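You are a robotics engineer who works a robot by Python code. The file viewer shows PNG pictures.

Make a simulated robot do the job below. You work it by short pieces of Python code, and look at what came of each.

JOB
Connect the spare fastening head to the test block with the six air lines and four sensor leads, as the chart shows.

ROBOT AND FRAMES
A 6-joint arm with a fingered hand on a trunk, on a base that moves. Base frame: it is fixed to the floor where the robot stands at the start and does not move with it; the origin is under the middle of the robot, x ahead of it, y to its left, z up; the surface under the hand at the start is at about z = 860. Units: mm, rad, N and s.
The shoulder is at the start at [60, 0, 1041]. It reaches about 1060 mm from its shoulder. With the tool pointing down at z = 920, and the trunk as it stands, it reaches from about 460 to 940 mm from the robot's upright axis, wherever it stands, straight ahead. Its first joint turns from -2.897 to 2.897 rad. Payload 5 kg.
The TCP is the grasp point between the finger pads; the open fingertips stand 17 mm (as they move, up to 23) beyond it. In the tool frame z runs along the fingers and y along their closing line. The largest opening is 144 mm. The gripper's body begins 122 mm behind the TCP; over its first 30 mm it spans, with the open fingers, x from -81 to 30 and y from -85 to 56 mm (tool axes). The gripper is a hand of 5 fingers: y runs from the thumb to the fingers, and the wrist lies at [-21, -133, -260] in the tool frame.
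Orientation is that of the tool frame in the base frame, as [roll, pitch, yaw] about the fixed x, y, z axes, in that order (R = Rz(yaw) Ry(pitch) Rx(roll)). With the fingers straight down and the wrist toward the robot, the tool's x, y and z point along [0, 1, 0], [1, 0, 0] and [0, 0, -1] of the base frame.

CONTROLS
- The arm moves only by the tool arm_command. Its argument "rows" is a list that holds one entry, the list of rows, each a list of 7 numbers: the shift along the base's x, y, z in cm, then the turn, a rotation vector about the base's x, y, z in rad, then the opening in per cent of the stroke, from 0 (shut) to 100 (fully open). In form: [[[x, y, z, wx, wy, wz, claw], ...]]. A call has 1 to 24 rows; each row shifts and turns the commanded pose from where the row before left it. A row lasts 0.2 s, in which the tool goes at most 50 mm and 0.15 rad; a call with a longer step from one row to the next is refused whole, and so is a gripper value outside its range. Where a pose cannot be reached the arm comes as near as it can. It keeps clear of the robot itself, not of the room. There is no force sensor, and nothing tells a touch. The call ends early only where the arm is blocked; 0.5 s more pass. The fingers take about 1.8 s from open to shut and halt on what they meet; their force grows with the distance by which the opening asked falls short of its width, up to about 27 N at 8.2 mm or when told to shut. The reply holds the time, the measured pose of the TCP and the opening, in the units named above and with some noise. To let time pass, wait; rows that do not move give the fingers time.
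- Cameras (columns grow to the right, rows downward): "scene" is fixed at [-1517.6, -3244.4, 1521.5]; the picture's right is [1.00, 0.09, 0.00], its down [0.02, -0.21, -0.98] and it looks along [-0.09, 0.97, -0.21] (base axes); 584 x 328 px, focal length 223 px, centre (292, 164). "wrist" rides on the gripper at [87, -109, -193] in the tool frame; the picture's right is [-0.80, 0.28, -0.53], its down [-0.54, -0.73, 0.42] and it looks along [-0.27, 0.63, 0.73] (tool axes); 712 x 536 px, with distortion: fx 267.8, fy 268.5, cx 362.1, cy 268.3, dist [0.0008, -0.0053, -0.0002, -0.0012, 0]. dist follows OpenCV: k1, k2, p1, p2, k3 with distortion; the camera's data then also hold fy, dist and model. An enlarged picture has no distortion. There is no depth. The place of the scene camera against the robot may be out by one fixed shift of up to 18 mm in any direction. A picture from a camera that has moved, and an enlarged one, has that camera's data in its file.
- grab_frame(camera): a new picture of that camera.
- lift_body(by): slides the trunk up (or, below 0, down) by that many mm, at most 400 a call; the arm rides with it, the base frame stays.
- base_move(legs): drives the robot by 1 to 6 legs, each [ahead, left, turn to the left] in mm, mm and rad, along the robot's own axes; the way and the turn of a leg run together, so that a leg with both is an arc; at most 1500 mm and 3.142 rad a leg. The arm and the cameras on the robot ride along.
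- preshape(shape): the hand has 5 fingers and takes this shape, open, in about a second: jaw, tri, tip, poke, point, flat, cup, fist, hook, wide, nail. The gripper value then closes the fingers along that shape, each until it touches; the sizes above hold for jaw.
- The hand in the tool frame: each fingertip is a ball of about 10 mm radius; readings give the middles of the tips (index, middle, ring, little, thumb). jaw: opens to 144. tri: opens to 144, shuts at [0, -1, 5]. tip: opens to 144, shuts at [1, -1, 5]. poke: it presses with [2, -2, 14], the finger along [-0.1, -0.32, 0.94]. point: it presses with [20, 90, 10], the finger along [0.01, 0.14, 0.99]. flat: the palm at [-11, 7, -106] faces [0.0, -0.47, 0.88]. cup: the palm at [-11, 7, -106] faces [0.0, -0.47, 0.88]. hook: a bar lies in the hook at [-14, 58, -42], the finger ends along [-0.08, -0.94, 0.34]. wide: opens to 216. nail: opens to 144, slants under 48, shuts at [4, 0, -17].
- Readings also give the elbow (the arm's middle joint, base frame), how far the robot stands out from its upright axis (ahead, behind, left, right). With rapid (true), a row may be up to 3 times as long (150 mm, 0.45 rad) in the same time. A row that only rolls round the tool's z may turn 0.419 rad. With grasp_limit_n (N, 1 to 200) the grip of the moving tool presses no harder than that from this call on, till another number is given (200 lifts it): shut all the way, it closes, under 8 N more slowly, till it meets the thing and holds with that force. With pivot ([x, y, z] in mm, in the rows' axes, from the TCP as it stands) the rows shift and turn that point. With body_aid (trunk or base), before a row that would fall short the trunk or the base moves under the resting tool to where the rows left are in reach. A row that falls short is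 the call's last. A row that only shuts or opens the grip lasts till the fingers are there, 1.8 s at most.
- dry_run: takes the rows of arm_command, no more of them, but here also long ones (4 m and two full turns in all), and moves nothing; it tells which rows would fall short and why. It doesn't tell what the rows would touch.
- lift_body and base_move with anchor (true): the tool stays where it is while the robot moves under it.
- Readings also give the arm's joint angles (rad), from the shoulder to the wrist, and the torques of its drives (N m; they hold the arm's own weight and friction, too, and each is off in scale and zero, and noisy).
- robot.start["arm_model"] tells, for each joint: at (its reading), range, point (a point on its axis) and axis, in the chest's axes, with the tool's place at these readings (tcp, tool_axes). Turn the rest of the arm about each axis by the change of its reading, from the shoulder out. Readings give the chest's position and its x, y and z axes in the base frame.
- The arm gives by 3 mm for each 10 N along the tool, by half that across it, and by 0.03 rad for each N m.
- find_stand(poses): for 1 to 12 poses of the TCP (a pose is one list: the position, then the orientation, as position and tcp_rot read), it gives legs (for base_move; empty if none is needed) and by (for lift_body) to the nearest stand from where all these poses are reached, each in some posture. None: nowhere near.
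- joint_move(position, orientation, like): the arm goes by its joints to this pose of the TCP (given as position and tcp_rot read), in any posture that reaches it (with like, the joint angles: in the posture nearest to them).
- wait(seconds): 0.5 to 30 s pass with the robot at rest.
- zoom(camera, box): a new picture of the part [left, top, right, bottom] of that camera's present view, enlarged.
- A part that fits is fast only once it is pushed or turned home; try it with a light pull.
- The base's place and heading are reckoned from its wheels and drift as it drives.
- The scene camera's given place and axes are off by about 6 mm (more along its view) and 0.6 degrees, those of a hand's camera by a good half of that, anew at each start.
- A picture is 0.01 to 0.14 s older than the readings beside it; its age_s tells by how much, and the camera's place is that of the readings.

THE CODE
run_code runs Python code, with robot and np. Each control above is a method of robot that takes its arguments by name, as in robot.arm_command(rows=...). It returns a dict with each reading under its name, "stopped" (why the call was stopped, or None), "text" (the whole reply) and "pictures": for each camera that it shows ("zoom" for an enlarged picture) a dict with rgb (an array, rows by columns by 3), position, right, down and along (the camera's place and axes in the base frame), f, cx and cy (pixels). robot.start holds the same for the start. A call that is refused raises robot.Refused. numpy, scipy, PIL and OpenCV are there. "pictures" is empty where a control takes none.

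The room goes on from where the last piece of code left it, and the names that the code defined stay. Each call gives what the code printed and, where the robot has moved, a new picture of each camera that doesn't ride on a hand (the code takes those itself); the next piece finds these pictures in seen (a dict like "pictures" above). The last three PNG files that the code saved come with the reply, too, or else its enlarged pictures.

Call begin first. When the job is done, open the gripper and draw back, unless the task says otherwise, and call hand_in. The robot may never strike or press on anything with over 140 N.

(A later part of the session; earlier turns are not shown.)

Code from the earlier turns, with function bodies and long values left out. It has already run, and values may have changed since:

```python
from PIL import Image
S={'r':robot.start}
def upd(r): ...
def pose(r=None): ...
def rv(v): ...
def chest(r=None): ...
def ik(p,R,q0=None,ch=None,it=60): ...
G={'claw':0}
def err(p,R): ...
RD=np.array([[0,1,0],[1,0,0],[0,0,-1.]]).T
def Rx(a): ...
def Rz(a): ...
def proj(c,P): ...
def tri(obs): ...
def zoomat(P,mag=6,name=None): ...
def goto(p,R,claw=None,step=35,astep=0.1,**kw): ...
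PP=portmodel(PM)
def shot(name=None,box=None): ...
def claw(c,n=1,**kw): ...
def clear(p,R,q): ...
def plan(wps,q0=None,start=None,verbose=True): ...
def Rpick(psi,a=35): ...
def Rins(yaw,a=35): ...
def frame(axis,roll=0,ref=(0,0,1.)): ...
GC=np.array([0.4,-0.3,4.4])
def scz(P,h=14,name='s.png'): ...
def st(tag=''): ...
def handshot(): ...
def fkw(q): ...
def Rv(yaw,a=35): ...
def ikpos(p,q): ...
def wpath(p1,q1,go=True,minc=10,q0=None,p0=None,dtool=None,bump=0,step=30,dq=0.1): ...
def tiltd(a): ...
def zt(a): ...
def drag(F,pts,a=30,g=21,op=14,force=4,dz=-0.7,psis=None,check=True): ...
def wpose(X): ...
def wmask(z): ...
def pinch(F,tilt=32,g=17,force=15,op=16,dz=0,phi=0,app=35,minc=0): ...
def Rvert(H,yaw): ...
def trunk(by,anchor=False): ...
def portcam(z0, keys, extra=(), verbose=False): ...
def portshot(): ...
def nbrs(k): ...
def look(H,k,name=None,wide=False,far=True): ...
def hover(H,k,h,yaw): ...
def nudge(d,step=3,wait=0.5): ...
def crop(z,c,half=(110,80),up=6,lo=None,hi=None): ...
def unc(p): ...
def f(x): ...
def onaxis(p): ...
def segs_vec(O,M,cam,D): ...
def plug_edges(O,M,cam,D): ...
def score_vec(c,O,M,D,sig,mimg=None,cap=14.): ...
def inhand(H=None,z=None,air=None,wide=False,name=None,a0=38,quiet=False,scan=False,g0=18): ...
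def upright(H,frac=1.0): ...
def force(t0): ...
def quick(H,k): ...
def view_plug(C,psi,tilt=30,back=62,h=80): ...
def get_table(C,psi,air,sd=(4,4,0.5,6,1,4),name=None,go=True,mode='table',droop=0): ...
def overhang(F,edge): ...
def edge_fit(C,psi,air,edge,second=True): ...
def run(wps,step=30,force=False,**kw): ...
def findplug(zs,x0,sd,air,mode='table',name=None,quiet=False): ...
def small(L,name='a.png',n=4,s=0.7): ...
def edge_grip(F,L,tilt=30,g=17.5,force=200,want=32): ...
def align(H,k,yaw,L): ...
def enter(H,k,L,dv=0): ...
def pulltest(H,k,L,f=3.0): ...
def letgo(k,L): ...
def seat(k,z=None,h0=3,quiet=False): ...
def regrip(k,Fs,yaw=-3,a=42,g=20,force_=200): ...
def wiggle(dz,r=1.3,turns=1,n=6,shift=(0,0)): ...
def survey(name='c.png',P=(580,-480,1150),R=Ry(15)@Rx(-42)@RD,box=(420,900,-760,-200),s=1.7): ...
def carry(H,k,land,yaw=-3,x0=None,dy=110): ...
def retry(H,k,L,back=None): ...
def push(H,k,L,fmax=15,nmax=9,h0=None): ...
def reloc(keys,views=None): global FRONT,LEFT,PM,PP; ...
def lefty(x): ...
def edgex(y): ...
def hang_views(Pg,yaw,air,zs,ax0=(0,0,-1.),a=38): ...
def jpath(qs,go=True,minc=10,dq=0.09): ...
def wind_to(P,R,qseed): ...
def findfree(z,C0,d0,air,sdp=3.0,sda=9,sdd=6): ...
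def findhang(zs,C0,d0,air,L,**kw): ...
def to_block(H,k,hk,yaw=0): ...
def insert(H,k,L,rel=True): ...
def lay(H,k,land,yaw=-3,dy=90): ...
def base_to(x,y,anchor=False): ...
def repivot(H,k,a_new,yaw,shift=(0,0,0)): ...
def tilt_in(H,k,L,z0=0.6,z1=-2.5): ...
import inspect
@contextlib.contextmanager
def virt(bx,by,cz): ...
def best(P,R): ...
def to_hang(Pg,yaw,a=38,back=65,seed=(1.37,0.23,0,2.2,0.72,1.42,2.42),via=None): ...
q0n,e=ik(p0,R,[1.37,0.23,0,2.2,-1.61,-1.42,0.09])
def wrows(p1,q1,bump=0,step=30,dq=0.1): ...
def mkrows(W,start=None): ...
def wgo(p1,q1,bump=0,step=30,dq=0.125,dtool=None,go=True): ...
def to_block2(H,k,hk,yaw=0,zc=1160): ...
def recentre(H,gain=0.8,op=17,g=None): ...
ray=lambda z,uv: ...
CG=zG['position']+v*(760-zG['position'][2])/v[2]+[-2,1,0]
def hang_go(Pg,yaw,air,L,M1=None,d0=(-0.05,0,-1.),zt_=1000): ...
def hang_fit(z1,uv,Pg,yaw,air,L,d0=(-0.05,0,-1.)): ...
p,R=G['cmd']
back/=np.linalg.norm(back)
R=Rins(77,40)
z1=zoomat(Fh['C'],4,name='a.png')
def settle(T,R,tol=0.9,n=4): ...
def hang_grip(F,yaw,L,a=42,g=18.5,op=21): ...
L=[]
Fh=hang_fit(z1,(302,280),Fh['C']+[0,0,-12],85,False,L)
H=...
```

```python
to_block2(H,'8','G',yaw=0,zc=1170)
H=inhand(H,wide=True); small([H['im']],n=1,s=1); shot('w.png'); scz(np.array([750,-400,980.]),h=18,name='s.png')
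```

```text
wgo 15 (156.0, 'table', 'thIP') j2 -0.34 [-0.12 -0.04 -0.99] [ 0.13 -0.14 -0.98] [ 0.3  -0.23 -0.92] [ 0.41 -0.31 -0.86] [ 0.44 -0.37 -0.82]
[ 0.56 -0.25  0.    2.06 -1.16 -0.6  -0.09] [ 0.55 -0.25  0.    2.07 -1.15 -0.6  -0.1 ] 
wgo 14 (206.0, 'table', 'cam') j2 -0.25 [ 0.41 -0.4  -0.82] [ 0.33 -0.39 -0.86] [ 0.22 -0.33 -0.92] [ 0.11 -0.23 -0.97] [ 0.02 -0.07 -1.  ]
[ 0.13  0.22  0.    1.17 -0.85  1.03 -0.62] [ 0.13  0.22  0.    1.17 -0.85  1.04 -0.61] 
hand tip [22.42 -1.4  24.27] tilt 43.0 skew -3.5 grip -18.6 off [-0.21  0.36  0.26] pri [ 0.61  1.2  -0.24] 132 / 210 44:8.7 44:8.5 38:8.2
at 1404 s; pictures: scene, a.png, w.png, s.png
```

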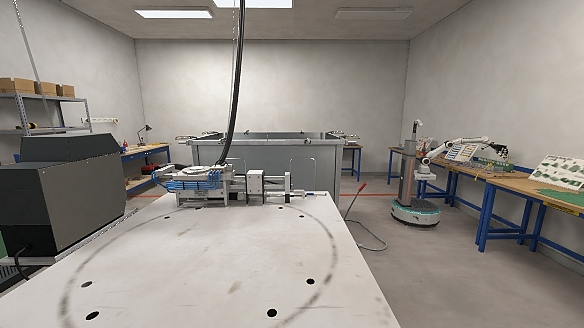

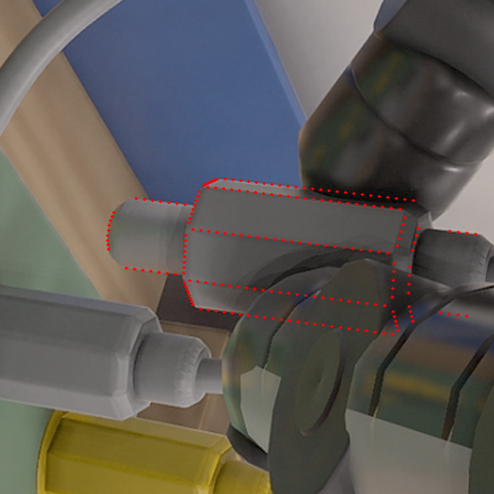

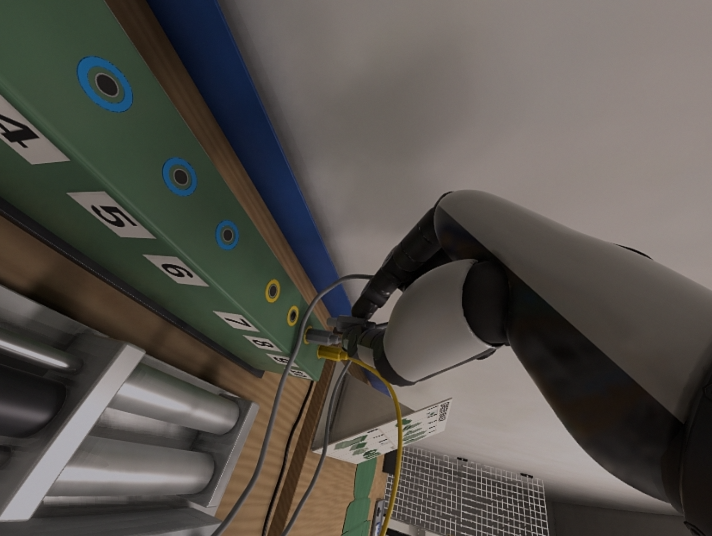

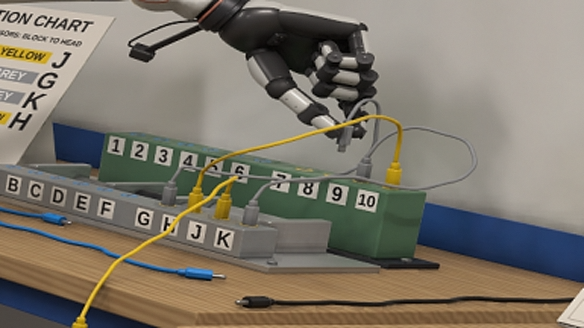

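```python
L=[]; H=align(H,'8',0,L); z=zoomat(PP['8']+[0,0,15],2.5,name='w.png'); small(L,n=1,s=1)
```

```text
hand tip [22.44 -1.42 24.24] tilt 43.0 skew -3.5 grip -18.6 off [-0.2   0.35  0.25] pri [ 0.59  1.19 -0.24] 132 / 210 43:8.4 42:8.3 38:8.0
hand tip [23.18 -0.88 23.97] tilt 38.6 skew -2.8 grip -18.1 off [-0.96  0.32  1.23] pri [0.53 0.11 0.64] 79 / 212 38:5.6 38:5.6 38:5.6
rings [('8', np.float64(0.71)), ('7', np.float64(0.86))] dx [-1.04  0.44 -0.1 ] [-0.01 -0.09 -0.01] res 0.3971114420325912
tip-port [ 1.81 -0.93 15.84] depth 1.70 lat 1.12 lean [0.86 4.38]
hand tip [23.56 -1.27 23.25] tilt 37.9 skew -3.2 grip -18.0 off [-0.66  0.11  0.86] pri [ 0.18 -0.05  0.46] 76 / 212 37:6.1 38:6.0 37:5.9
rings [('8', np.float64(0.69)), ('7', np.float64(0.82)), ('5', np.float64(1.0)), ('6', np.float64(1.0))] dx [-0.24  0.39 -0.05] [-0.03 -0.04  0.01] res 0.2535699816684116
tip-port [ 1.05 -0.38 11.09] depth 0.84 lat 0.74 lean [-0.41  0.87]
hand tip [23.63 -1.15 24.36] tilt 39.1 skew -2.6 grip -18.7 off [-0.85 -0.05  1.04] pri [-0.08  0.21  1.46] 65 / 188 39:5.1 38:5.1 38:4.8
rings [('8', np.float64(0.64)), ('7', np.float64(0.69)), ('5', np.float64(1.0)), ('6', np.float64(0.99))] dx [-0.2   0.72 -0.28] [-0.02  0.02 -0.05] res 0.42142305060879254
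tip-port [-0.05 -0.55  2.36] depth 0.46 lat -0.31 lean [ 0.36 -0.22]
at 1408 s; pictures: scene, w.png, a.png
```

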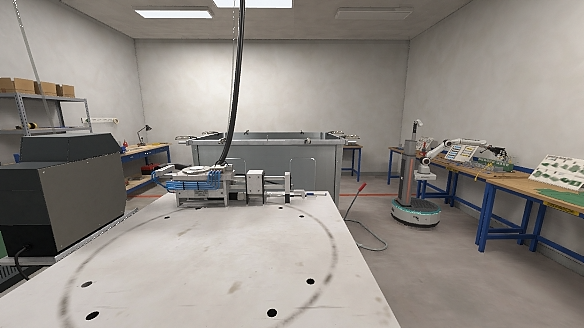

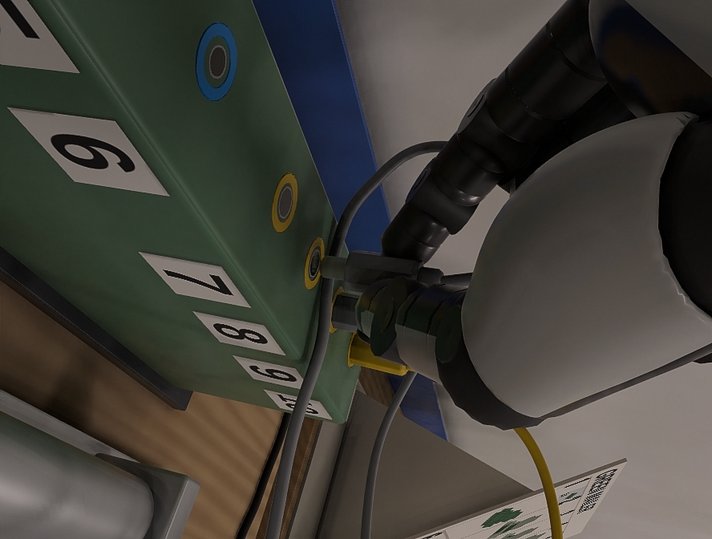

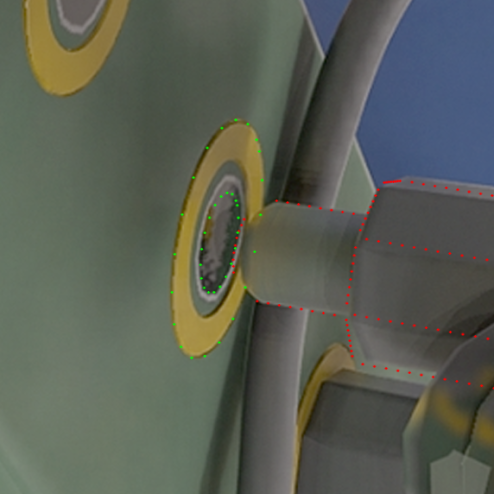

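```python
H,ok=insert(H,'8',L); print(ok); small(L,n=3,s=0.9)
```

```text
free [ 919.5 -317.1  995.7] 10.8 [ 1.8 13.2  5.8] [  0.9 -13.5   3.3] [ -1.21 -33.05 -17.81  -1.7   -1.81   0.33]
in [ 918.9 -316.4  991.6] 10.8 [ 1.8 13.2  5.8] [  0.9 -13.5   3.3] [ -0.4  -31.12 -16.98  -1.54  -1.58   0.36]
F [-1.81  1.64  2.1 ]
hand tip [22.21 -0.67 23.69] tilt 44.1 skew -1.2 grip -17.2 off [ 0.52 -0.32 -0.55] pri [-0.53  0.84  0.12] 111 / 210 44:5.9 44:5.9 44:5.9
rings [('8', np.float64(0.61)), ('7', np.float64(0.68))] dx [ 0.74  0.42 -0.06] [-0.06  0.09 -0.02] res 0.28195993801458624
tip-port [ 0.4  -0.43 -1.06] depth 0.57 lat 0.14 lean [ 1.76 -5.23]
hand tip [24.25 -1.89 22.21] tilt 34.9 skew -3.8 grip -17.9 off [-0.79 -0.22  1.1 ] pri [-0.36 -0.35  0.32] 59 / 212 39:4.3 39:4.2 39:4.2
rings [('8', np.float64(0.61)), ('7', np.float64(0.72))] dx [ 0.16  0.15 -0.01] [-0.01  0.04 -0.02] res 0.3403297605159804
tip-port [-1.59  3.74 -2.16] depth -4.04 lat 0.41 lean [-0.89  4.02]
gap 6.9 lean [-4.71 -2.23] s 4.4 F [-0.07  0.6   4.68] z 988.9 tips [1.1, 12.7, 5.2] [1.0, -15.1, 3.9]
gap 5.9 lean [-5.22 -2.05] s 4.1 F [-0.5   0.99  7.71] z 986.2 tips [1.1, 12.7, 5.2] [-0.4, -15.2, 4.0]
gap 0.1 lean [1.21 2.24] s 4.7 F [-0.34  1.07 10.46] z 985.5 tips [1.1, 12.7, 5.2] [0.3, -15.7, 3.5]
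gap 0.5 lean [-2.54 -4.1 ] s 4.9 F [ 0.5  -1.1   8.32] z 981.7 tips [1.1, 12.7, 5.2] [-0.3, -15.1, 3.9]
gap 0.6 lean [-2.68 -5.02] s 4.4 F [ 1.48 -1.38 12.12] z 981.1 tips [1.1, 12.7, 5.2] [-0.1, -14.3, 2.6]
pull 982.9:4.1 983.0:2.4 982.6:-2.0 986.1:-1.8 985.5:-4.0
seat 8 gap 0.5 xy [-0.04 -0.04] lean [-2.6  -1.45] s 11.9
True
at 1433 s; pictures: scene, a.png
```

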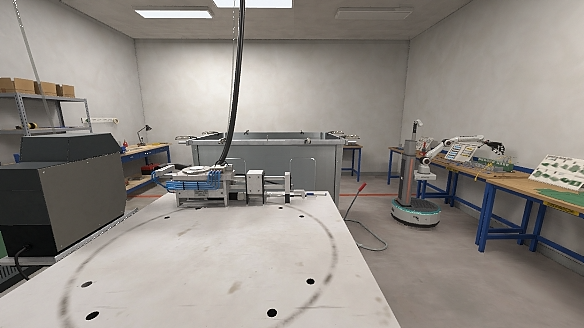

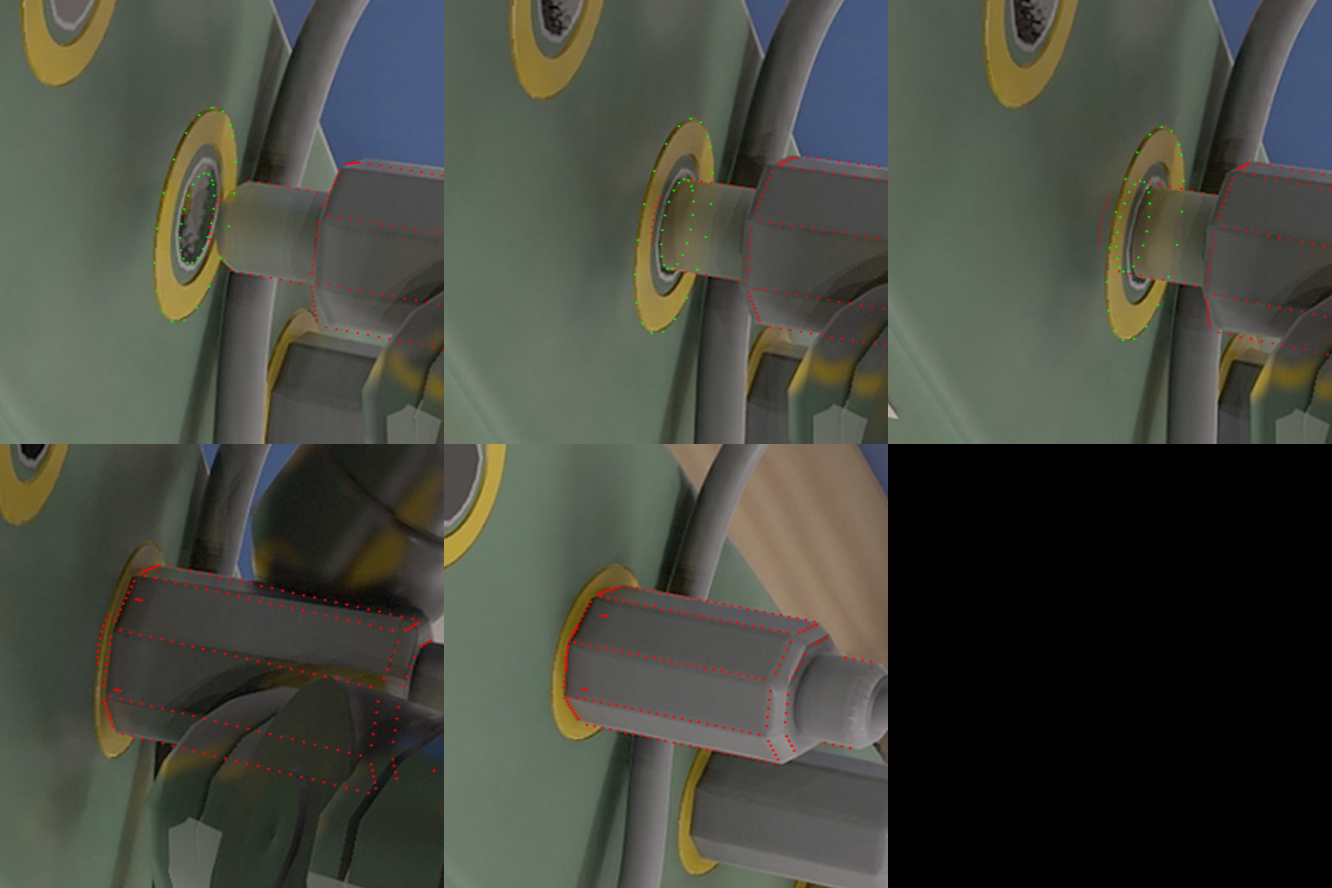

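```python
p,R=G['cmd']; run([(p+[-40,30,100],R),(np.array([720,-220,1170.]),R)])
CJ=np.array([438,-574,796.])
for yaw in (55,65,75):
    R=Rins(yaw,42); q,e=ik(CJ,R,q0n); pre=CJ-55*R[:,2]-30*R[:,0]; q3,e3=ik(np.r_[pre[:2],1000],R,q); print(yaw,q,e,clear(CJ,R,q)[0],q3,e3)
z1=hang_go(CJ,65,False,[],zt_=975)
```

```text
55 [ 1.39  0.52  0.    1.69 -1.61 -1.49  0.36] 0.0007692568745255918 (5.0, 'table', 'ringPIP') [ 1.42  0.29  0.    1.5  -1.57 -1.8   0.85] 1.3536223836713525e-05
65 [ 1.39  0.61  0.    1.54 -1.63 -1.69  0.42] 1.3604994149980319e-05 (11.0, 'table', 'ringPIP') [ 1.42  0.41  0.    1.33 -1.48 -2.04  0.92] 1.0564949382332946e-05
75 [ 1.39  0.72  0.    1.37 -1.61 -1.91  0.49] 0.0001824527784852159 (17.0, 'table', 'ringPIP') [ 1.42  0.55  0.    1.12 -1.34 -2.32  1.05] 2.0199346346249272e-05
wgo 15 (219.0, 'table', 'cam') j2 -0.24
[ 0.69 -0.16  0.    1.95 -1.16 -0.69 -0.14] [ 0.69 -0.16  0.    1.96 -1.15 -0.7  -0.15] 
wgo 14 (129.0, 'table', 'idxmid') j2 -0.18
[ 1.44  0.3   0.    1.55 -1.54 -1.8   0.75] [ 1.44  0.3   0.    1.56 -1.55 -1.8   0.74]
at 1447 s; pictures: scene, a.png
```

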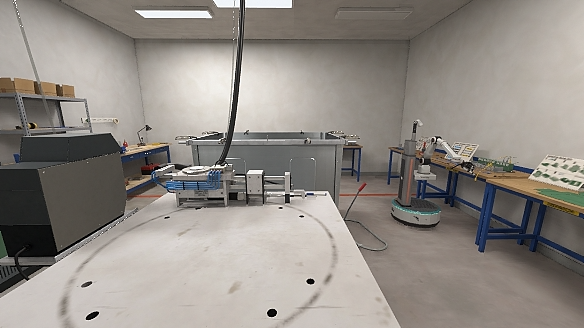

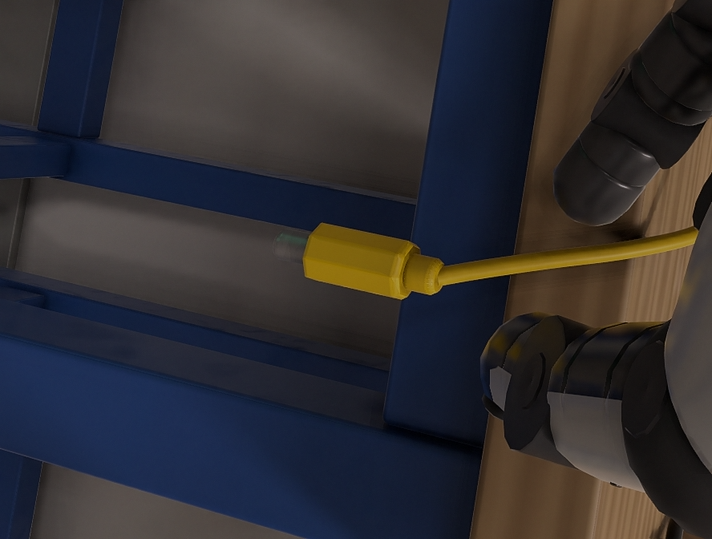

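```python
L=[]; Fh=hang_fit(z1,(360,261),CJ,63,False,L)
H=hang_grip(Fh,72,L,a=44,g=19.5)
if np.hypot(H['off'][0],H['off'][2])>1.8: H=recentre(H,0.85); L.append(H['im'])
small(L,n=2,s=1)
```

```text
first [ 443.41 -570.64  794.33] [-0.04  0.01 -1.  ] 15.6
view [ 443.42 -570.64  794.33] [-0.04  0.01 -1.  ] s 15.6
view [ 441.85 -569.69  797.42] [ 0.01  0.01 -1.  ] s 15.6
tri [ 440.56 -570.09  796.86] [1.11 1.11] final [ 441.39 -570.12  796.47] [-0.01  0.01 -1.  ]
an 10 (20.0, 'table', 'ringPIP')
settle 2 [ 0.2  -0.17  0.63 -0.09 -0.02 -0.05]
shut [ 438.4 -569.6  806. ] 8.5 [ 2.5 13.1  5.5] [ -0.7 -14.8   4.2] [ -1.35 -29.95 -12.93   1.99   0.09   0.35]
hand tip [22.55 -2.38 22.03] tilt 46.5 skew -4.0 grip -16.3 off [ 2.81 -0.03 -2.67] pri [-0.05  0.29  0.3 ] 136 / 219 46:10.2 46:10.1 46:10.1
shut [ 435.8 -570.3  804.9] 9.9 [ 2.3 11.7  5.8] [  0.  -16.    3.4] [ -1.3  -29.7  -12.92   2.03   0.01   0.34]
hand tip [20.35 -4.22 23.32] tilt 47.8 skew -5.5 grip -15.8 off [ 1.23  0.09 -1.1 ] pri [ 0.14 -0.13 -1.19] 137 / 219 47:9.0 48:9.0 48:8.9
at 1461 s; pictures: scene, a.png
```

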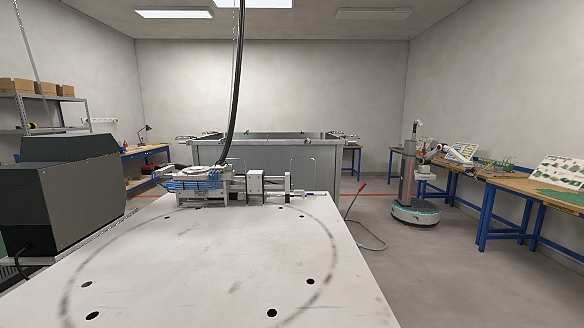

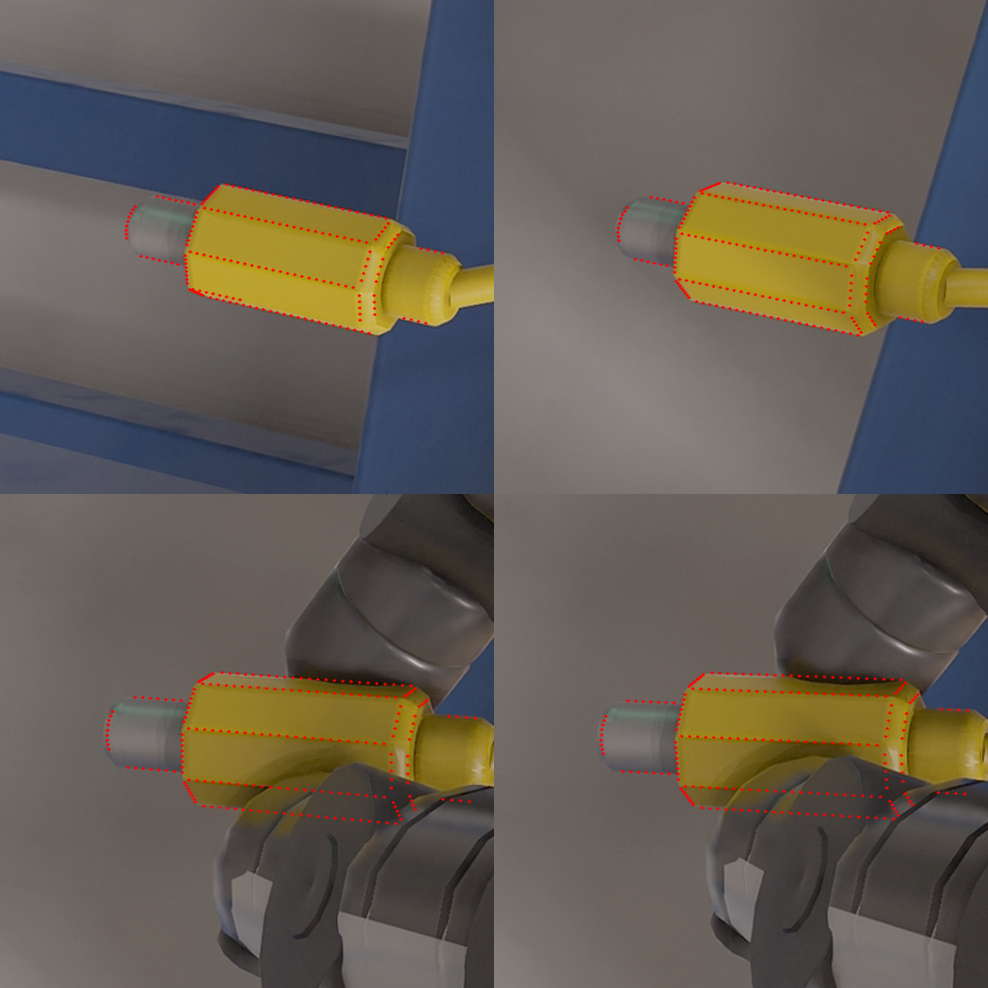

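```python
def recentre(H,gain=0.8,op=17,g=19.5):
    p,R=pose(); Rc=G['cmd'][1]; off=H['off'].copy(); off[1]=0; dv=gain*off-H['M'][:,2]*(g-(-H['g'] if H['g']<0 else H['g']))
    claw(op); T=p+R@dv; goto(G['cmd'][0]+R@dv,Rc,step=2); upd(robot.wait(seconds=0.5)); settle(T,Rc); claw(0,n=2); st('shut')
    if S['r']['width']<3: raise RuntimeError('missed')
    return inhand(air=H['air'],a0=H['tilt'],g0=g)
print(H['g'])
H=recentre(H,0.5); L=[H['im']]
assert np.hypot(H['off'][0],H['off'][2])<2.2
to_block2(H,'7','J',yaw=0,zc=1190)
H=inhand(H,wide=True); L.append(H['im']); small(L,n=2,s=1); shot('w.png'); scz(np.array([750,-400,980.]),h=18,name='s.png')
```

```text
15.779420334188629
settle 2 [ 0.16  0.03  0.15  0.03  0.01 -0.04]
shut [ 435.  -569.9  808.6] 11.1 [ 0.6 13.7  4.5] [ -0.3 -13.9   2.7] [ -1.26 -29.92 -12.98   2.03   0.1    0.34]
hand tip [22.29 -1.88 27.55] tilt 46.9 skew -3.6 grip -21.6 off [-0.16 -0.14  0.14] pri [-0.23 -0.51 -0.2 ] 135 / 219 47:9.9 46:9.8 47:9.8
wgo 19 (148.0, 'table', 'thIP') j2 -0.13 [ 0.09 -0.03 -1.  ] [ 0.31 -0.01 -0.95] [ 0.44 -0.13 -0.89] [ 0.48 -0.29 -0.83] [ 0.45 -0.44 -0.78]
[ 0.66 -0.13  0.    1.93 -1.15 -0.61 -0.09] [ 0.65 -0.13  0.    1.93 -1.15 -0.6  -0.1 ] 
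wgo 14 (219.0, 'table', 'cam') j2 -0.15 [ 0.4  -0.49 -0.77] [ 0.31 -0.47 -0.83] [ 0.21 -0.39 -0.9 ] [ 0.1  -0.26 -0.96] [ 0.02 -0.07 -1.  ]
[ 0.19  0.28  0.    1.03 -0.74  1.09 -0.73] [ 0.19  0.28  0.    1.03 -0.74  1.09 -0.73] 
hand tip [20.19 -6.62 26.95] tilt 45.5 skew -12.1 grip -20.6 off [-0.3  -0.03  0.28] pri [-0.05 -1.78 -0.14] 129 / 221 46:10.6 46:10.6 45:10.4
at 1485 s; pictures: scene, a.png, w.png, s.png
```

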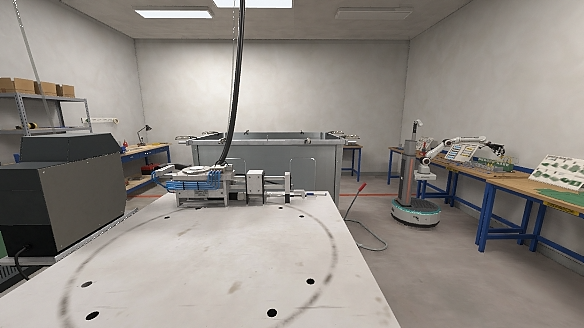

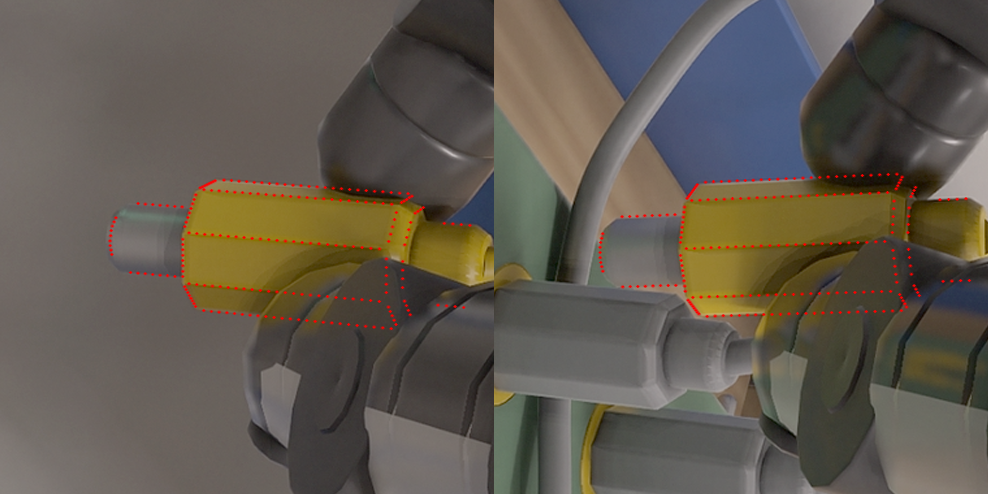

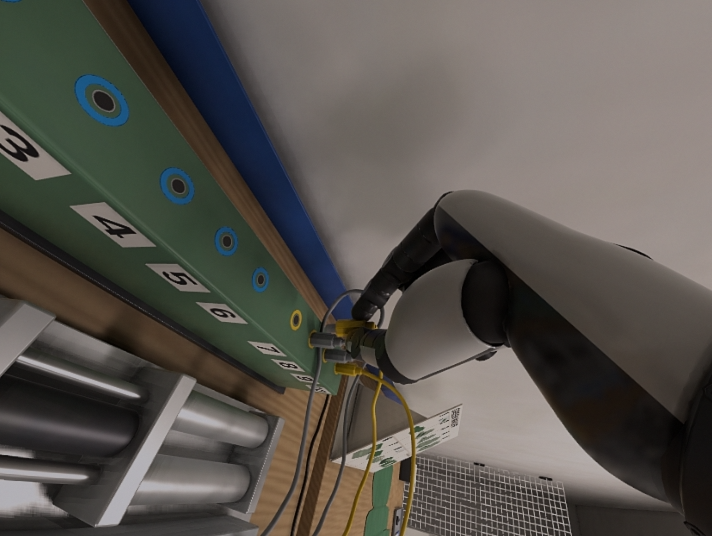

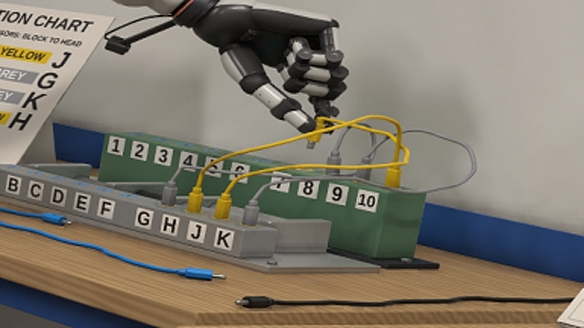

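```python
R=Rvert(H,0); T=PP['7']+[0,0,-10]-R@H['tip']; print(clear(T,R,ik(T,R)[0])[:2])
L=[]; H=align(H,'7',0,L)
if np.hypot(*H['d'][:2])>np.radians(4.5):
    hover(H,'7',5,0); H=look(H,'7',far=False); e=H['e']; nudge([-e[0]*0.9,-e[1]*0.9,3.5-e[2]]); H=look(H,'7',far=False)
H,ok=insert(H,'7',L); print(ok); small(L,n=3,s=0.9)
```

```text
[(23.0, 'block', 'thIP'), (53.0, 'head', 'thIP')]
hand tip [20.19 -6.6  26.95] tilt 45.5 skew -12.0 grip -20.6 off [-0.29 -0.04  0.27] pri [-0.06 -1.76 -0.15] 130 / 221 45:10.4 45:10.4 47:10.2
hand tip [20.24 -6.8  26.94] tilt 45.1 skew -12.5 grip -20.7 off [-0.39  0.02  0.4 ] pri [ 0.04 -1.91 -0.12] 145 / 221 44:11.2 44:11.2 44:11.0
rings [('7', np.float64(0.79)), ('6', np.float64(0.97))] dx [0.08 0.82 0.17] [-0.05 -0.01 -0.01] res 0.2304128743206245
tip-port [ 0.26 -0.58 14.27] depth 0.63 lat -0.08 lean [-0.34  0.22]
hand tip [19.18 -5.73 28.44] tilt 48.3 skew -10.6 grip -20.9 off [-0.48  0.13  0.46] pri [ 0.21 -1.37 -0.16] 140 / 219 48:9.4 49:9.4 48:9.4
rings [('7', np.float64(0.71)), ('6', np.float64(0.92)), ('4', np.float64(1.0)), ('5', np.float64(0.99))] dx [-0.19 -0.13  0.4 ] [ 0.05 -0.01 -0.01] res 0.3051709420905548
tip-port [ 0.9  -1.67  3.24] depth 1.89 lat -0.12 lean [ 1.55 -2.82]
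hand tip [19.24 -5.76 28.46] tilt 47.9 skew -10.9 grip -20.9 off [-0.58  0.24  0.58] pri [ 0.39 -1.45 -0.16] 136 / 219 47:9.4 45:9.3 48:9.2
rings [('7', np.float64(0.64)), ('6', np.float64(0.97))] dx [-0.25  0.69 -0.23] [-0.05  0.01 -0.04] res 0.39637092659457474
tip-port [ 0.28 -1.32  2.8 ] depth 1.27 lat -0.46 lean [ 1.32 -2.54]
free [ 914.2 -272.3  997.9] 7.7 [ 1.6 13.1  4.8] [ -4.1 -13.8   4.3] [ -1.33 -30.9  -17.9   -1.56  -1.6    0.34]
in [ 916.8 -269.9  992.1] 7.7 [ 1.6 13.1  4.8] [ -4.1 -13.8   4.3] [ -1.76 -28.59 -16.21  -1.15  -1.22   0.46]
F [-0.07 -0.51  2.82]
hand tip [18.62 -6.12 28.21] tilt 48.8 skew -11.4 grip -20.4 off [-0.47  0.05  0.42] pri [ 0.08 -1.69 -0.16] 126 / 219 48:9.7 48:9.6 48:9.5
rings [('7', np.float64(0.68)), ('6', np.float64(0.94))] dx [ 0.17  0.88 -0.11] [-0.05  0.05 -0.05] res 0.39755881217434735
tip-port [-0.22  0.46 -1.89] depth -0.51 lat 0.05 lean [ 0.72 -3.49]
gap 6.8 lean [-3.51 -1.02] s 8.3 F [0.95 0.01 3.62] z 988.9 tips [0.9, 14.8, 4.8] [-4.1, -13.8, 4.3]
gap 5.7 lean [-3.64 -1.09] s 7.9 F [ 1.59 -0.06  6.19] z 988.0 tips [0.7, 14.6, 6.6] [-4.1, -13.8, 4.3]
gap 4.1 lean [-0.7  1.1] s 7.6 F [ 2.37 -0.02  9.18] z 987.5 tips [0.7, 14.6, 6.6] [-5.9, -14.1, 3.1]
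gap 1.2 lean [-1.29  0.08] s 6.8 F [ 2.85 -0.69  8.2 ] z 984.2 tips [0.7, 14.6, 6.6] [-4.4, -14.0, 3.6]
gap 0.3 lean [-2.34 -0.85] s 5.8 F [ 3.35 -0.65 11.14] z 982.3 tips [0.7, 14.6, 6.6] [-3.3, -13.4, 2.5]
pull 983.2:2.4 983.5:1.4 983.2:-0.1 985.2:-1.6 985.7:-6.2
seat 7 gap 0.2 xy [-0.08 -0.21] lean [-1.3  -2.54] s 11.5
True
at 1514 s; pictures: scene, a.png
```

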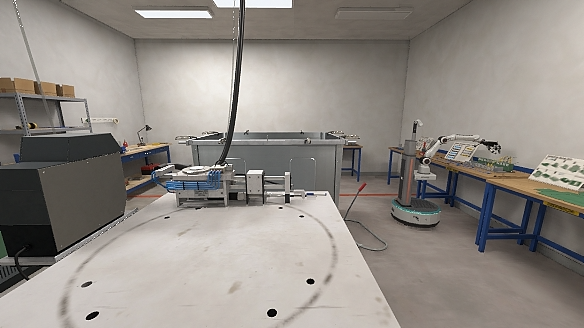

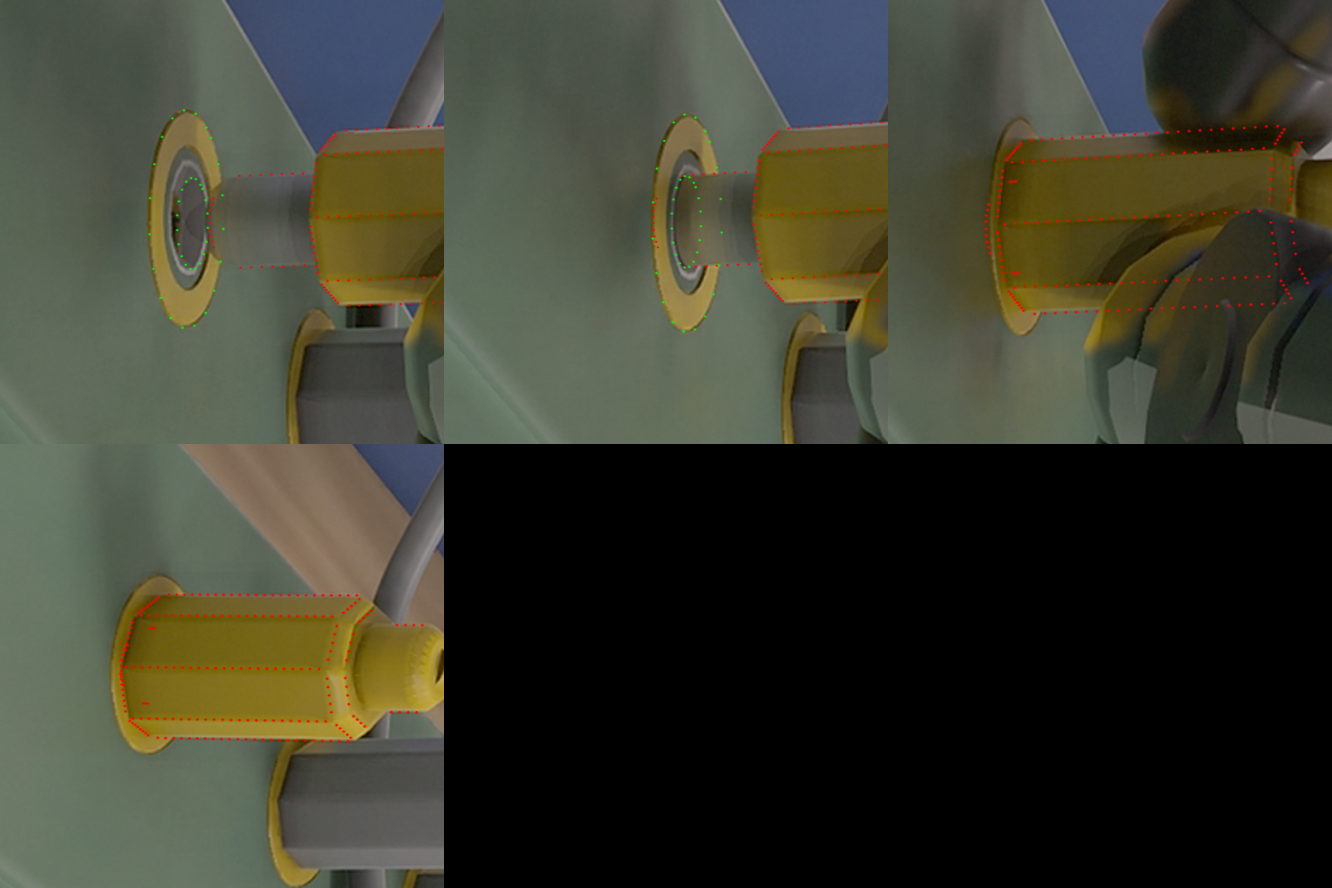

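```python
p,R=G['cmd']; run([(p+[-40,30,100],R),(np.array([640,-200,1170.]),Rins(0,55))])
base_to(-120,-250,True)
vw=[(np.array([690,-130,1080.]),Rins(0,55)),(np.array([730,-120,1100.]),Rins(20,55))]
reloc(['B','C','D','E','F','2','3','4','5','6'],vw)
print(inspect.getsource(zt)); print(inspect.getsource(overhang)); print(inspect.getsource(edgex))
survey('c.png',P=(620,-520,1150),R=Rz(-25)@Rx(-30)@RD,box=(420,1100,-780,-300),s=1.5); shot('w.png')
```

```text
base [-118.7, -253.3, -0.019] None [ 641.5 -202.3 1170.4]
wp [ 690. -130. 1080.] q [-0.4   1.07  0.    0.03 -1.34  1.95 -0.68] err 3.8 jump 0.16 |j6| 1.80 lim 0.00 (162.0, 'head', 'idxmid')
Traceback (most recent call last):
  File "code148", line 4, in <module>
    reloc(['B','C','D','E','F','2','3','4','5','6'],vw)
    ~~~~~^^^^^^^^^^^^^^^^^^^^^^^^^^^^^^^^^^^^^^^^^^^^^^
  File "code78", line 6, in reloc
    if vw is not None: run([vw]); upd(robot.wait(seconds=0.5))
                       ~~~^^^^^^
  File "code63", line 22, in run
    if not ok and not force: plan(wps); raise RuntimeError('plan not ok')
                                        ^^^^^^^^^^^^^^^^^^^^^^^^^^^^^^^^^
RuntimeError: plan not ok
at 1523 s; pictures: scene
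```

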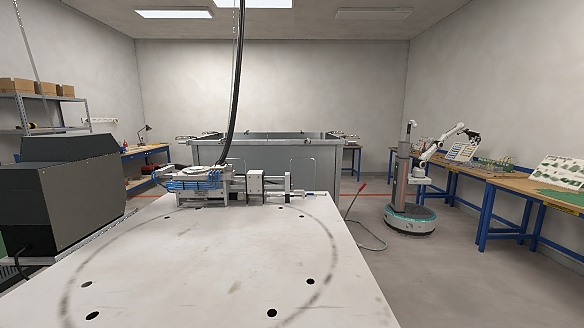

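```python
def tst(P,R,seed):
    q,e=ik(np.array(P,float),R,seed); return '%s e%.0f'%(np.round(q[[0,1,3,4,5,6]],2),e)
for b in ((-119,-253,950),(-119,-150,950),(-80,-150,950),(-60,-100,950),(-60,-200,950)):
    with virt(*b):
        print('==',b)
        print(' F   ',tst(PP['F']+[0,0,35],Rins(-3,42),[0,0.6,0,1,-1.2,1,-0.2]))
        print(' lay ',tst([410,-250,1150],Rins(-3,42),[0,-0.3,0,2,-1,1,-0.2]))
        print(' drag',tst([575,-667,880],Rpick(5,30),[0.6,0.4,0,1.6,0,0.6,0.5]),tst([470,-620,880],Rpick(-20,30),[0.6,0.4,0,1.6,0,0.6,0.5]))
        print(' grip',tst([455,-610,855],Rpick(160,0),[0.7,0.6,0,1.2,0,1.3,-1.7]),tst([455,-610,855],Rpick(160,25),[0.7,0.6,0,1.2,0,1.3,-1.7]))
```

```text
== (-119, -253, 950)
 F    [-0.32  0.8   0.95 -1.39  1.31  0.05] e0
 lay  [-0.51 -0.17  1.75 -1.48  1.63 -0.11] e0
 drag [ 0.55  0.42  1.66 -0.82  0.43  1.57] e0 [ 0.41  0.2   1.95 -1.26  0.84  2.19] e0
 grip [ 0.78  0.81  0.98 -0.09  2.02 -2.73] e0 [ 0.72  1.33  0.13 -0.62  2.86 -2.76] e74
== (-119, -150, 950)
 F    [-0.17  0.71  1.1  -1.35  1.12  0.08] e0
 lay  [-0.25 -0.27  1.84 -1.33  1.36 -0.17] e0
 drag [ 0.69  0.58  1.4  -0.5   0.44  1.15] e0 [ 0.59  0.33  1.78 -1.17  0.72  2.03] e0
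 grip [ 0.87  1.13  0.42 -0.28  2.36 -2.86] e18 [ 0.82  1.33  0.16 -0.44  2.68 -2.6 ] e132
== (-80, -150, 950)
 F    [-0.18  0.58  1.3  -1.38  1.08  0.18] e0
 lay  [-0.28 -0.38  1.93 -1.35  1.41 -0.19] e0
 drag [ 0.73  0.5   1.53 -0.44  0.38  1.11] e0 [ 0.63  0.25  1.89 -1.19  0.66  2.06] e0
 grip [ 0.91  1.11  0.46 -0.39  2.46 -3.  ] e0 [ 0.85  1.23  0.33 -0.36  2.54 -2.61] e119
== (-60, -100, 950)
 F    [-0.1   0.5   1.42 -1.38  0.98  0.22] e0
 lay  [-0.13 -0.46  1.99 -1.25  1.27 -0.26] e0
 drag [ 0.81  0.56  1.44 -0.25  0.39  0.86] e0 [ 0.73  0.29  1.83 -1.12  0.58  1.96] e0
 grip [ 0.97  1.34  0.03 -0.57  2.76 -3.  ] e45 [ 0.91  1.29  0.2  -0.56  2.73 -2.8 ] e125
== (-60, -200, 950)
 F    [-0.26  0.55  1.34 -1.42  1.16  0.22] e0
 lay  [-0.45 -0.38  1.93 -1.45  1.59 -0.15] e0
 drag [ 0.69  0.37  1.72 -0.6   0.33  1.32] e0 [ 0.57  0.14  2.04 -1.25  0.69  2.15] e0
 grip [ 0.89  0.81  0.98 -0.18  2.11 -2.87] e0 [ 0.83  1.29  0.14 -1.2   2.86 -3.  ] e185
at 1523 s; pictures: none, as the robot has not moved
```

```python
trunk(950-chest()[0][2],True)
vw=[(np.array([660,-200,1070.]),Rins(0,55)),(np.array([690,-150,1090.]),Rins(20,55))]
reloc(['A','B','C','D','E','F','2','3','4','5','6'],vw)
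survey('c.png',P=(620,-520,1150),R=Rz(-25)@Rx(-30)@RD,box=(420,1100,-780,-300),s=1.5); shot('w.png')
```

```text
chest [-116.4, -249.8, 949.4] [ 641.9 -202.1 1169.9]
reloc ['A', 'B', 'C', 'D', 'E', 'F', '2', '3', '5', 'A', 'B', 'C', 'D', 'E', 'F', '4', '5'] shift [ 1.49 -2.86] rot -0.24 res 0.86
at 1533 s; pictures: scene, c.png, w.png
```

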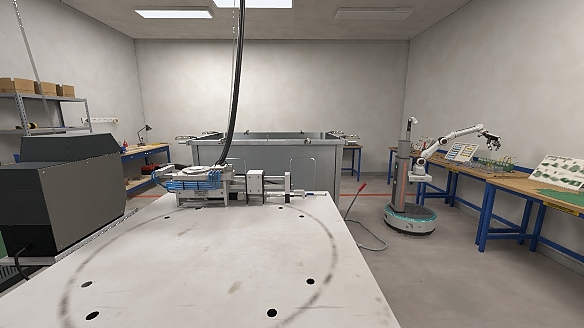

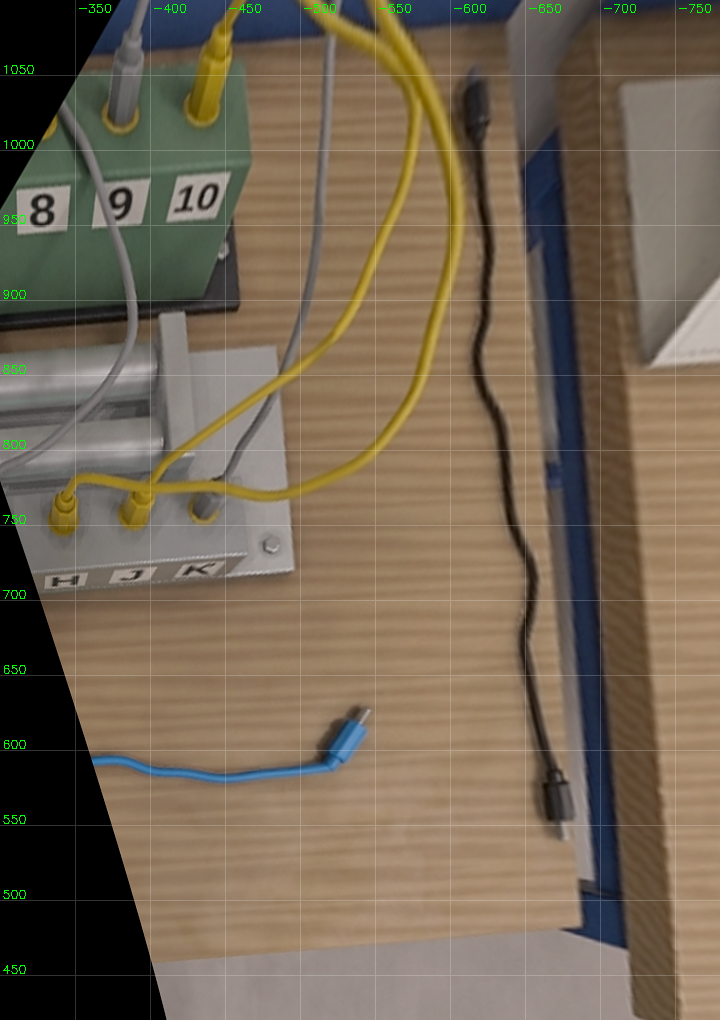

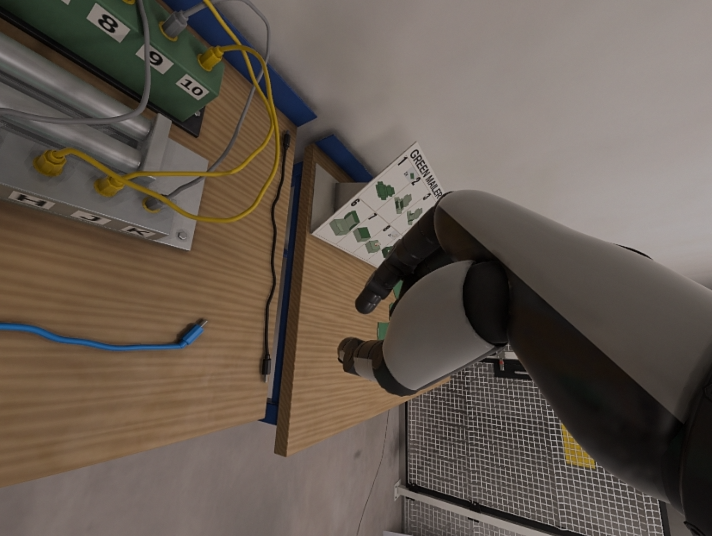

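```python
run([view_plug(np.array([567,-671.]),8)]); upd(robot.wait(seconds=0.5))
F=get_table([567,-671],188,True,go=False,name='a.png'); print(np.array(S['r']['joint angles']))
```

```text
plug C [ 567.83 -672.38  866.92] psi 188.0 droop -0.0 roll -4 s 11.8 oh 0.0 177 / 245
[ 0.67  0.23  0.    1.73 -0.42  0.46  1.04]
at 1537 s; pictures: scene, a.png
```

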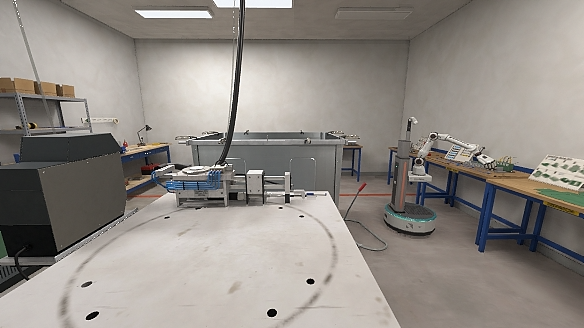

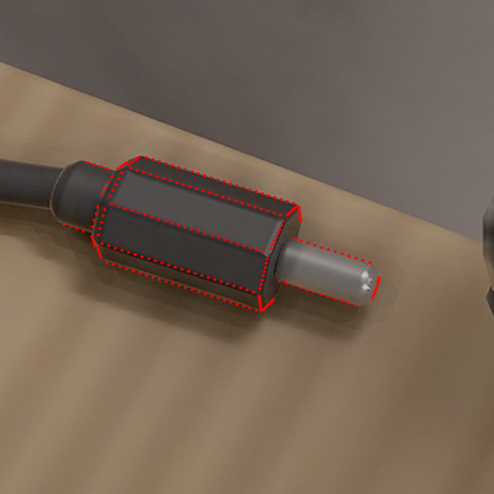

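```python
def drag2(F,pts,psis,a=30,g=15,op=13,force=4,dz=-0.7,rev=True,step=10,go=True,out=(0,0,25)):
    k=180 if rev else 0; Rp=Rpick(F['psi']-k,a); gp=F['O']-g*F['ax']; T=gp-Rp@GC; T[2]=zt(a)+dz
    wps=[(T+[0,0,35],Rp),(T+[0,0,12],Rp)]; ends=[]
    for P,ps in zip(pts,psis):
        R=Rpick(ps-k,a); Q=np.r_[P[:2],0]-R@GC; Q[2]=T[2]+(P[2] if len(P)>2 else 0); ends.append((Q,R))
    ok,q=plan(wps+[(T,Rp)]+ends,verbose=not go)
    if not go: return ok
    if not ok: plan(wps+[(T,Rp)]+ends); raise RuntimeError('plan')
    claw(op,grasp_limit_n=force); goto(*wps[0]); goto(*wps[1],step=12); upd(robot.wait(seconds=0.5)); settle(*wps[1],tol=1.2,n=2)
    off=G['cmd'][0]-wps[1][0]; off[2]=np.clip(off[2],-1,1)
    goto(T+off,Rp,step=4); st('down'); claw(0); st('shut')
    for Q,R in ends:
        goto(Q+off,R,step=step,astep=0.05); st('drag')
        if S['r']['width']<1.0: print('LOST'); break
    z=handshot(); claw(op+4); goto(G['cmd'][0]+np.array(out),G['cmd'][1],step=10)
    return z
pts=[(548,-665),(515,-640),(485,-618),(458,-607),(441,-604,-14),(433,-603,-36)]; psis=[180,170,168,175,180,182]
print(drag2(F,pts,psis,go=False))
```

```text
wp [ 566.34 -672.9   912.97] q [ 0.58  0.37  0.    1.64 -0.61  0.45  1.29] err 0.0 jump 0.14 |j6| 0.45 lim 0.88 (61.0, 'table', 'thIP')
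wp [ 566.34 -672.9   889.97] q [ 0.58  0.39  0.    1.66 -0.66  0.4   1.38] err 0.0 jump 0.08 |j6| 0.40 lim 0.90 (38.0, 'table', 'thIP')
wp [ 566.34 -672.9   877.97] q [ 0.58  0.41  0.    1.67 -0.7   0.37  1.42] err 0.0 jump 0.05 |j6| 0.37 lim 0.89 (26.0, 'table', 'thIP')
wp [ 545.45 -665.3   877.97] q [ 0.54  0.36  0.    1.75 -0.98  0.48  1.77] err 0.0 jump 0.19 |j6| 0.42 lim 0.82 (26.0, 'table', 'thIP')
wp [ 512.44 -639.85  877.97] q [ 0.46  0.28  0.    1.85 -1.18  0.66  2.04] err 0.0 jump 0.16 |j6| 0.56 lim 0.71 (26.0, 'table', 'thIP')
wp [ 482.45 -617.76  877.97] q [ 0.44  0.2   0.    1.97 -1.23  0.69  2.12] err 0.0 jump 0.11 |j6| 0.69 lim 0.60 (26.0, 'table', 'thIP')
wp [ 455.44 -607.08  877.97] q [ 0.49  0.1   0.    2.09 -1.21  0.53  2.07] err 0.0 jump 0.16 |j6| 0.53 lim 0.48 (32.0, 'table', 'thIP')
wp [ 438.45 -604.3   863.97] q [ 0.55  0.07  0.    2.16 -1.23  0.39  2.07] err 0.0 jump 0.14 |j6| 0.39 lim 0.40 (37.0, 'table', 'thIP')
wp [ 430.47 -603.39  841.97] q [ 0.57  0.08  0.    2.21 -1.38  0.31  2.23] err 0.0 jump 0.16 |j6| 0.31 lim 0.36 (40.0, 'table', 'thIP')
True
at 1537 s; pictures: none, as the robot has not moved
```

```python
z=drag2(F,pts,psis,out=(-22,0,22)); Image.fromarray(z['rgb']).save('b.png')
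upd(robot.wait(seconds=1)); z1=zoomat([440,-603,820],3,name='a.png'); scz(np.array([600,-550,880.]),h=18,name='s.png')
```

```text
settle 1 [-0.74  0.6  -0.17  0.18  0.35 -0.39]
down [ 566.5 -672.2  878.3] 16.7 [ 0.9 19.2  6.3] [  0.2 -21.4   3.9] [ -0.86 -26.73 -15.97  -0.75  -1.91  -0.04]
shut [ 565.3 -670.9  880.1] 7.3 [ 2.6 10.7  5.1] [  1.3 -14.1   4.1] [ -1.32 -25.64 -15.31  -0.76  -1.57  -0.04]
drag [ 545.  -665.2  881. ] 3.4 [2.5 9.8 6.4] [  0.8 -12.9   4.1] [ -1.3  -22.68 -14.3   -1.05  -0.89  -0.1 ]
drag [ 512.3 -639.9  881.1] 3.4 [2.5 9.8 6.4] [  0.7 -12.3   4.3] [ -1.06 -20.78 -13.32  -1.24  -0.24  -0.16]
drag [ 481.5 -616.3  880.6] 3.4 [2.5 9.8 6.4] [  0.7 -12.3   4.3] [ -1.67 -18.61 -12.86  -1.29  -0.29  -0.17]
drag [ 454.  -605.9  878.5] 3.4 [2.4 8.5 4.8] [  0.9 -10.6   3.5] [ -1.73 -18.08 -14.99  -1.29  -0.76   0.09]
drag [ 437.9 -603.5  864.1] 0.1 [2.  5.6 6.6] [  0.5 -10.2   4.4] [ -1.53 -18.03 -15.67  -1.02  -0.73   0.03]
LOST
at 1554 s; pictures: scene, b.png, a.png, s.png
```

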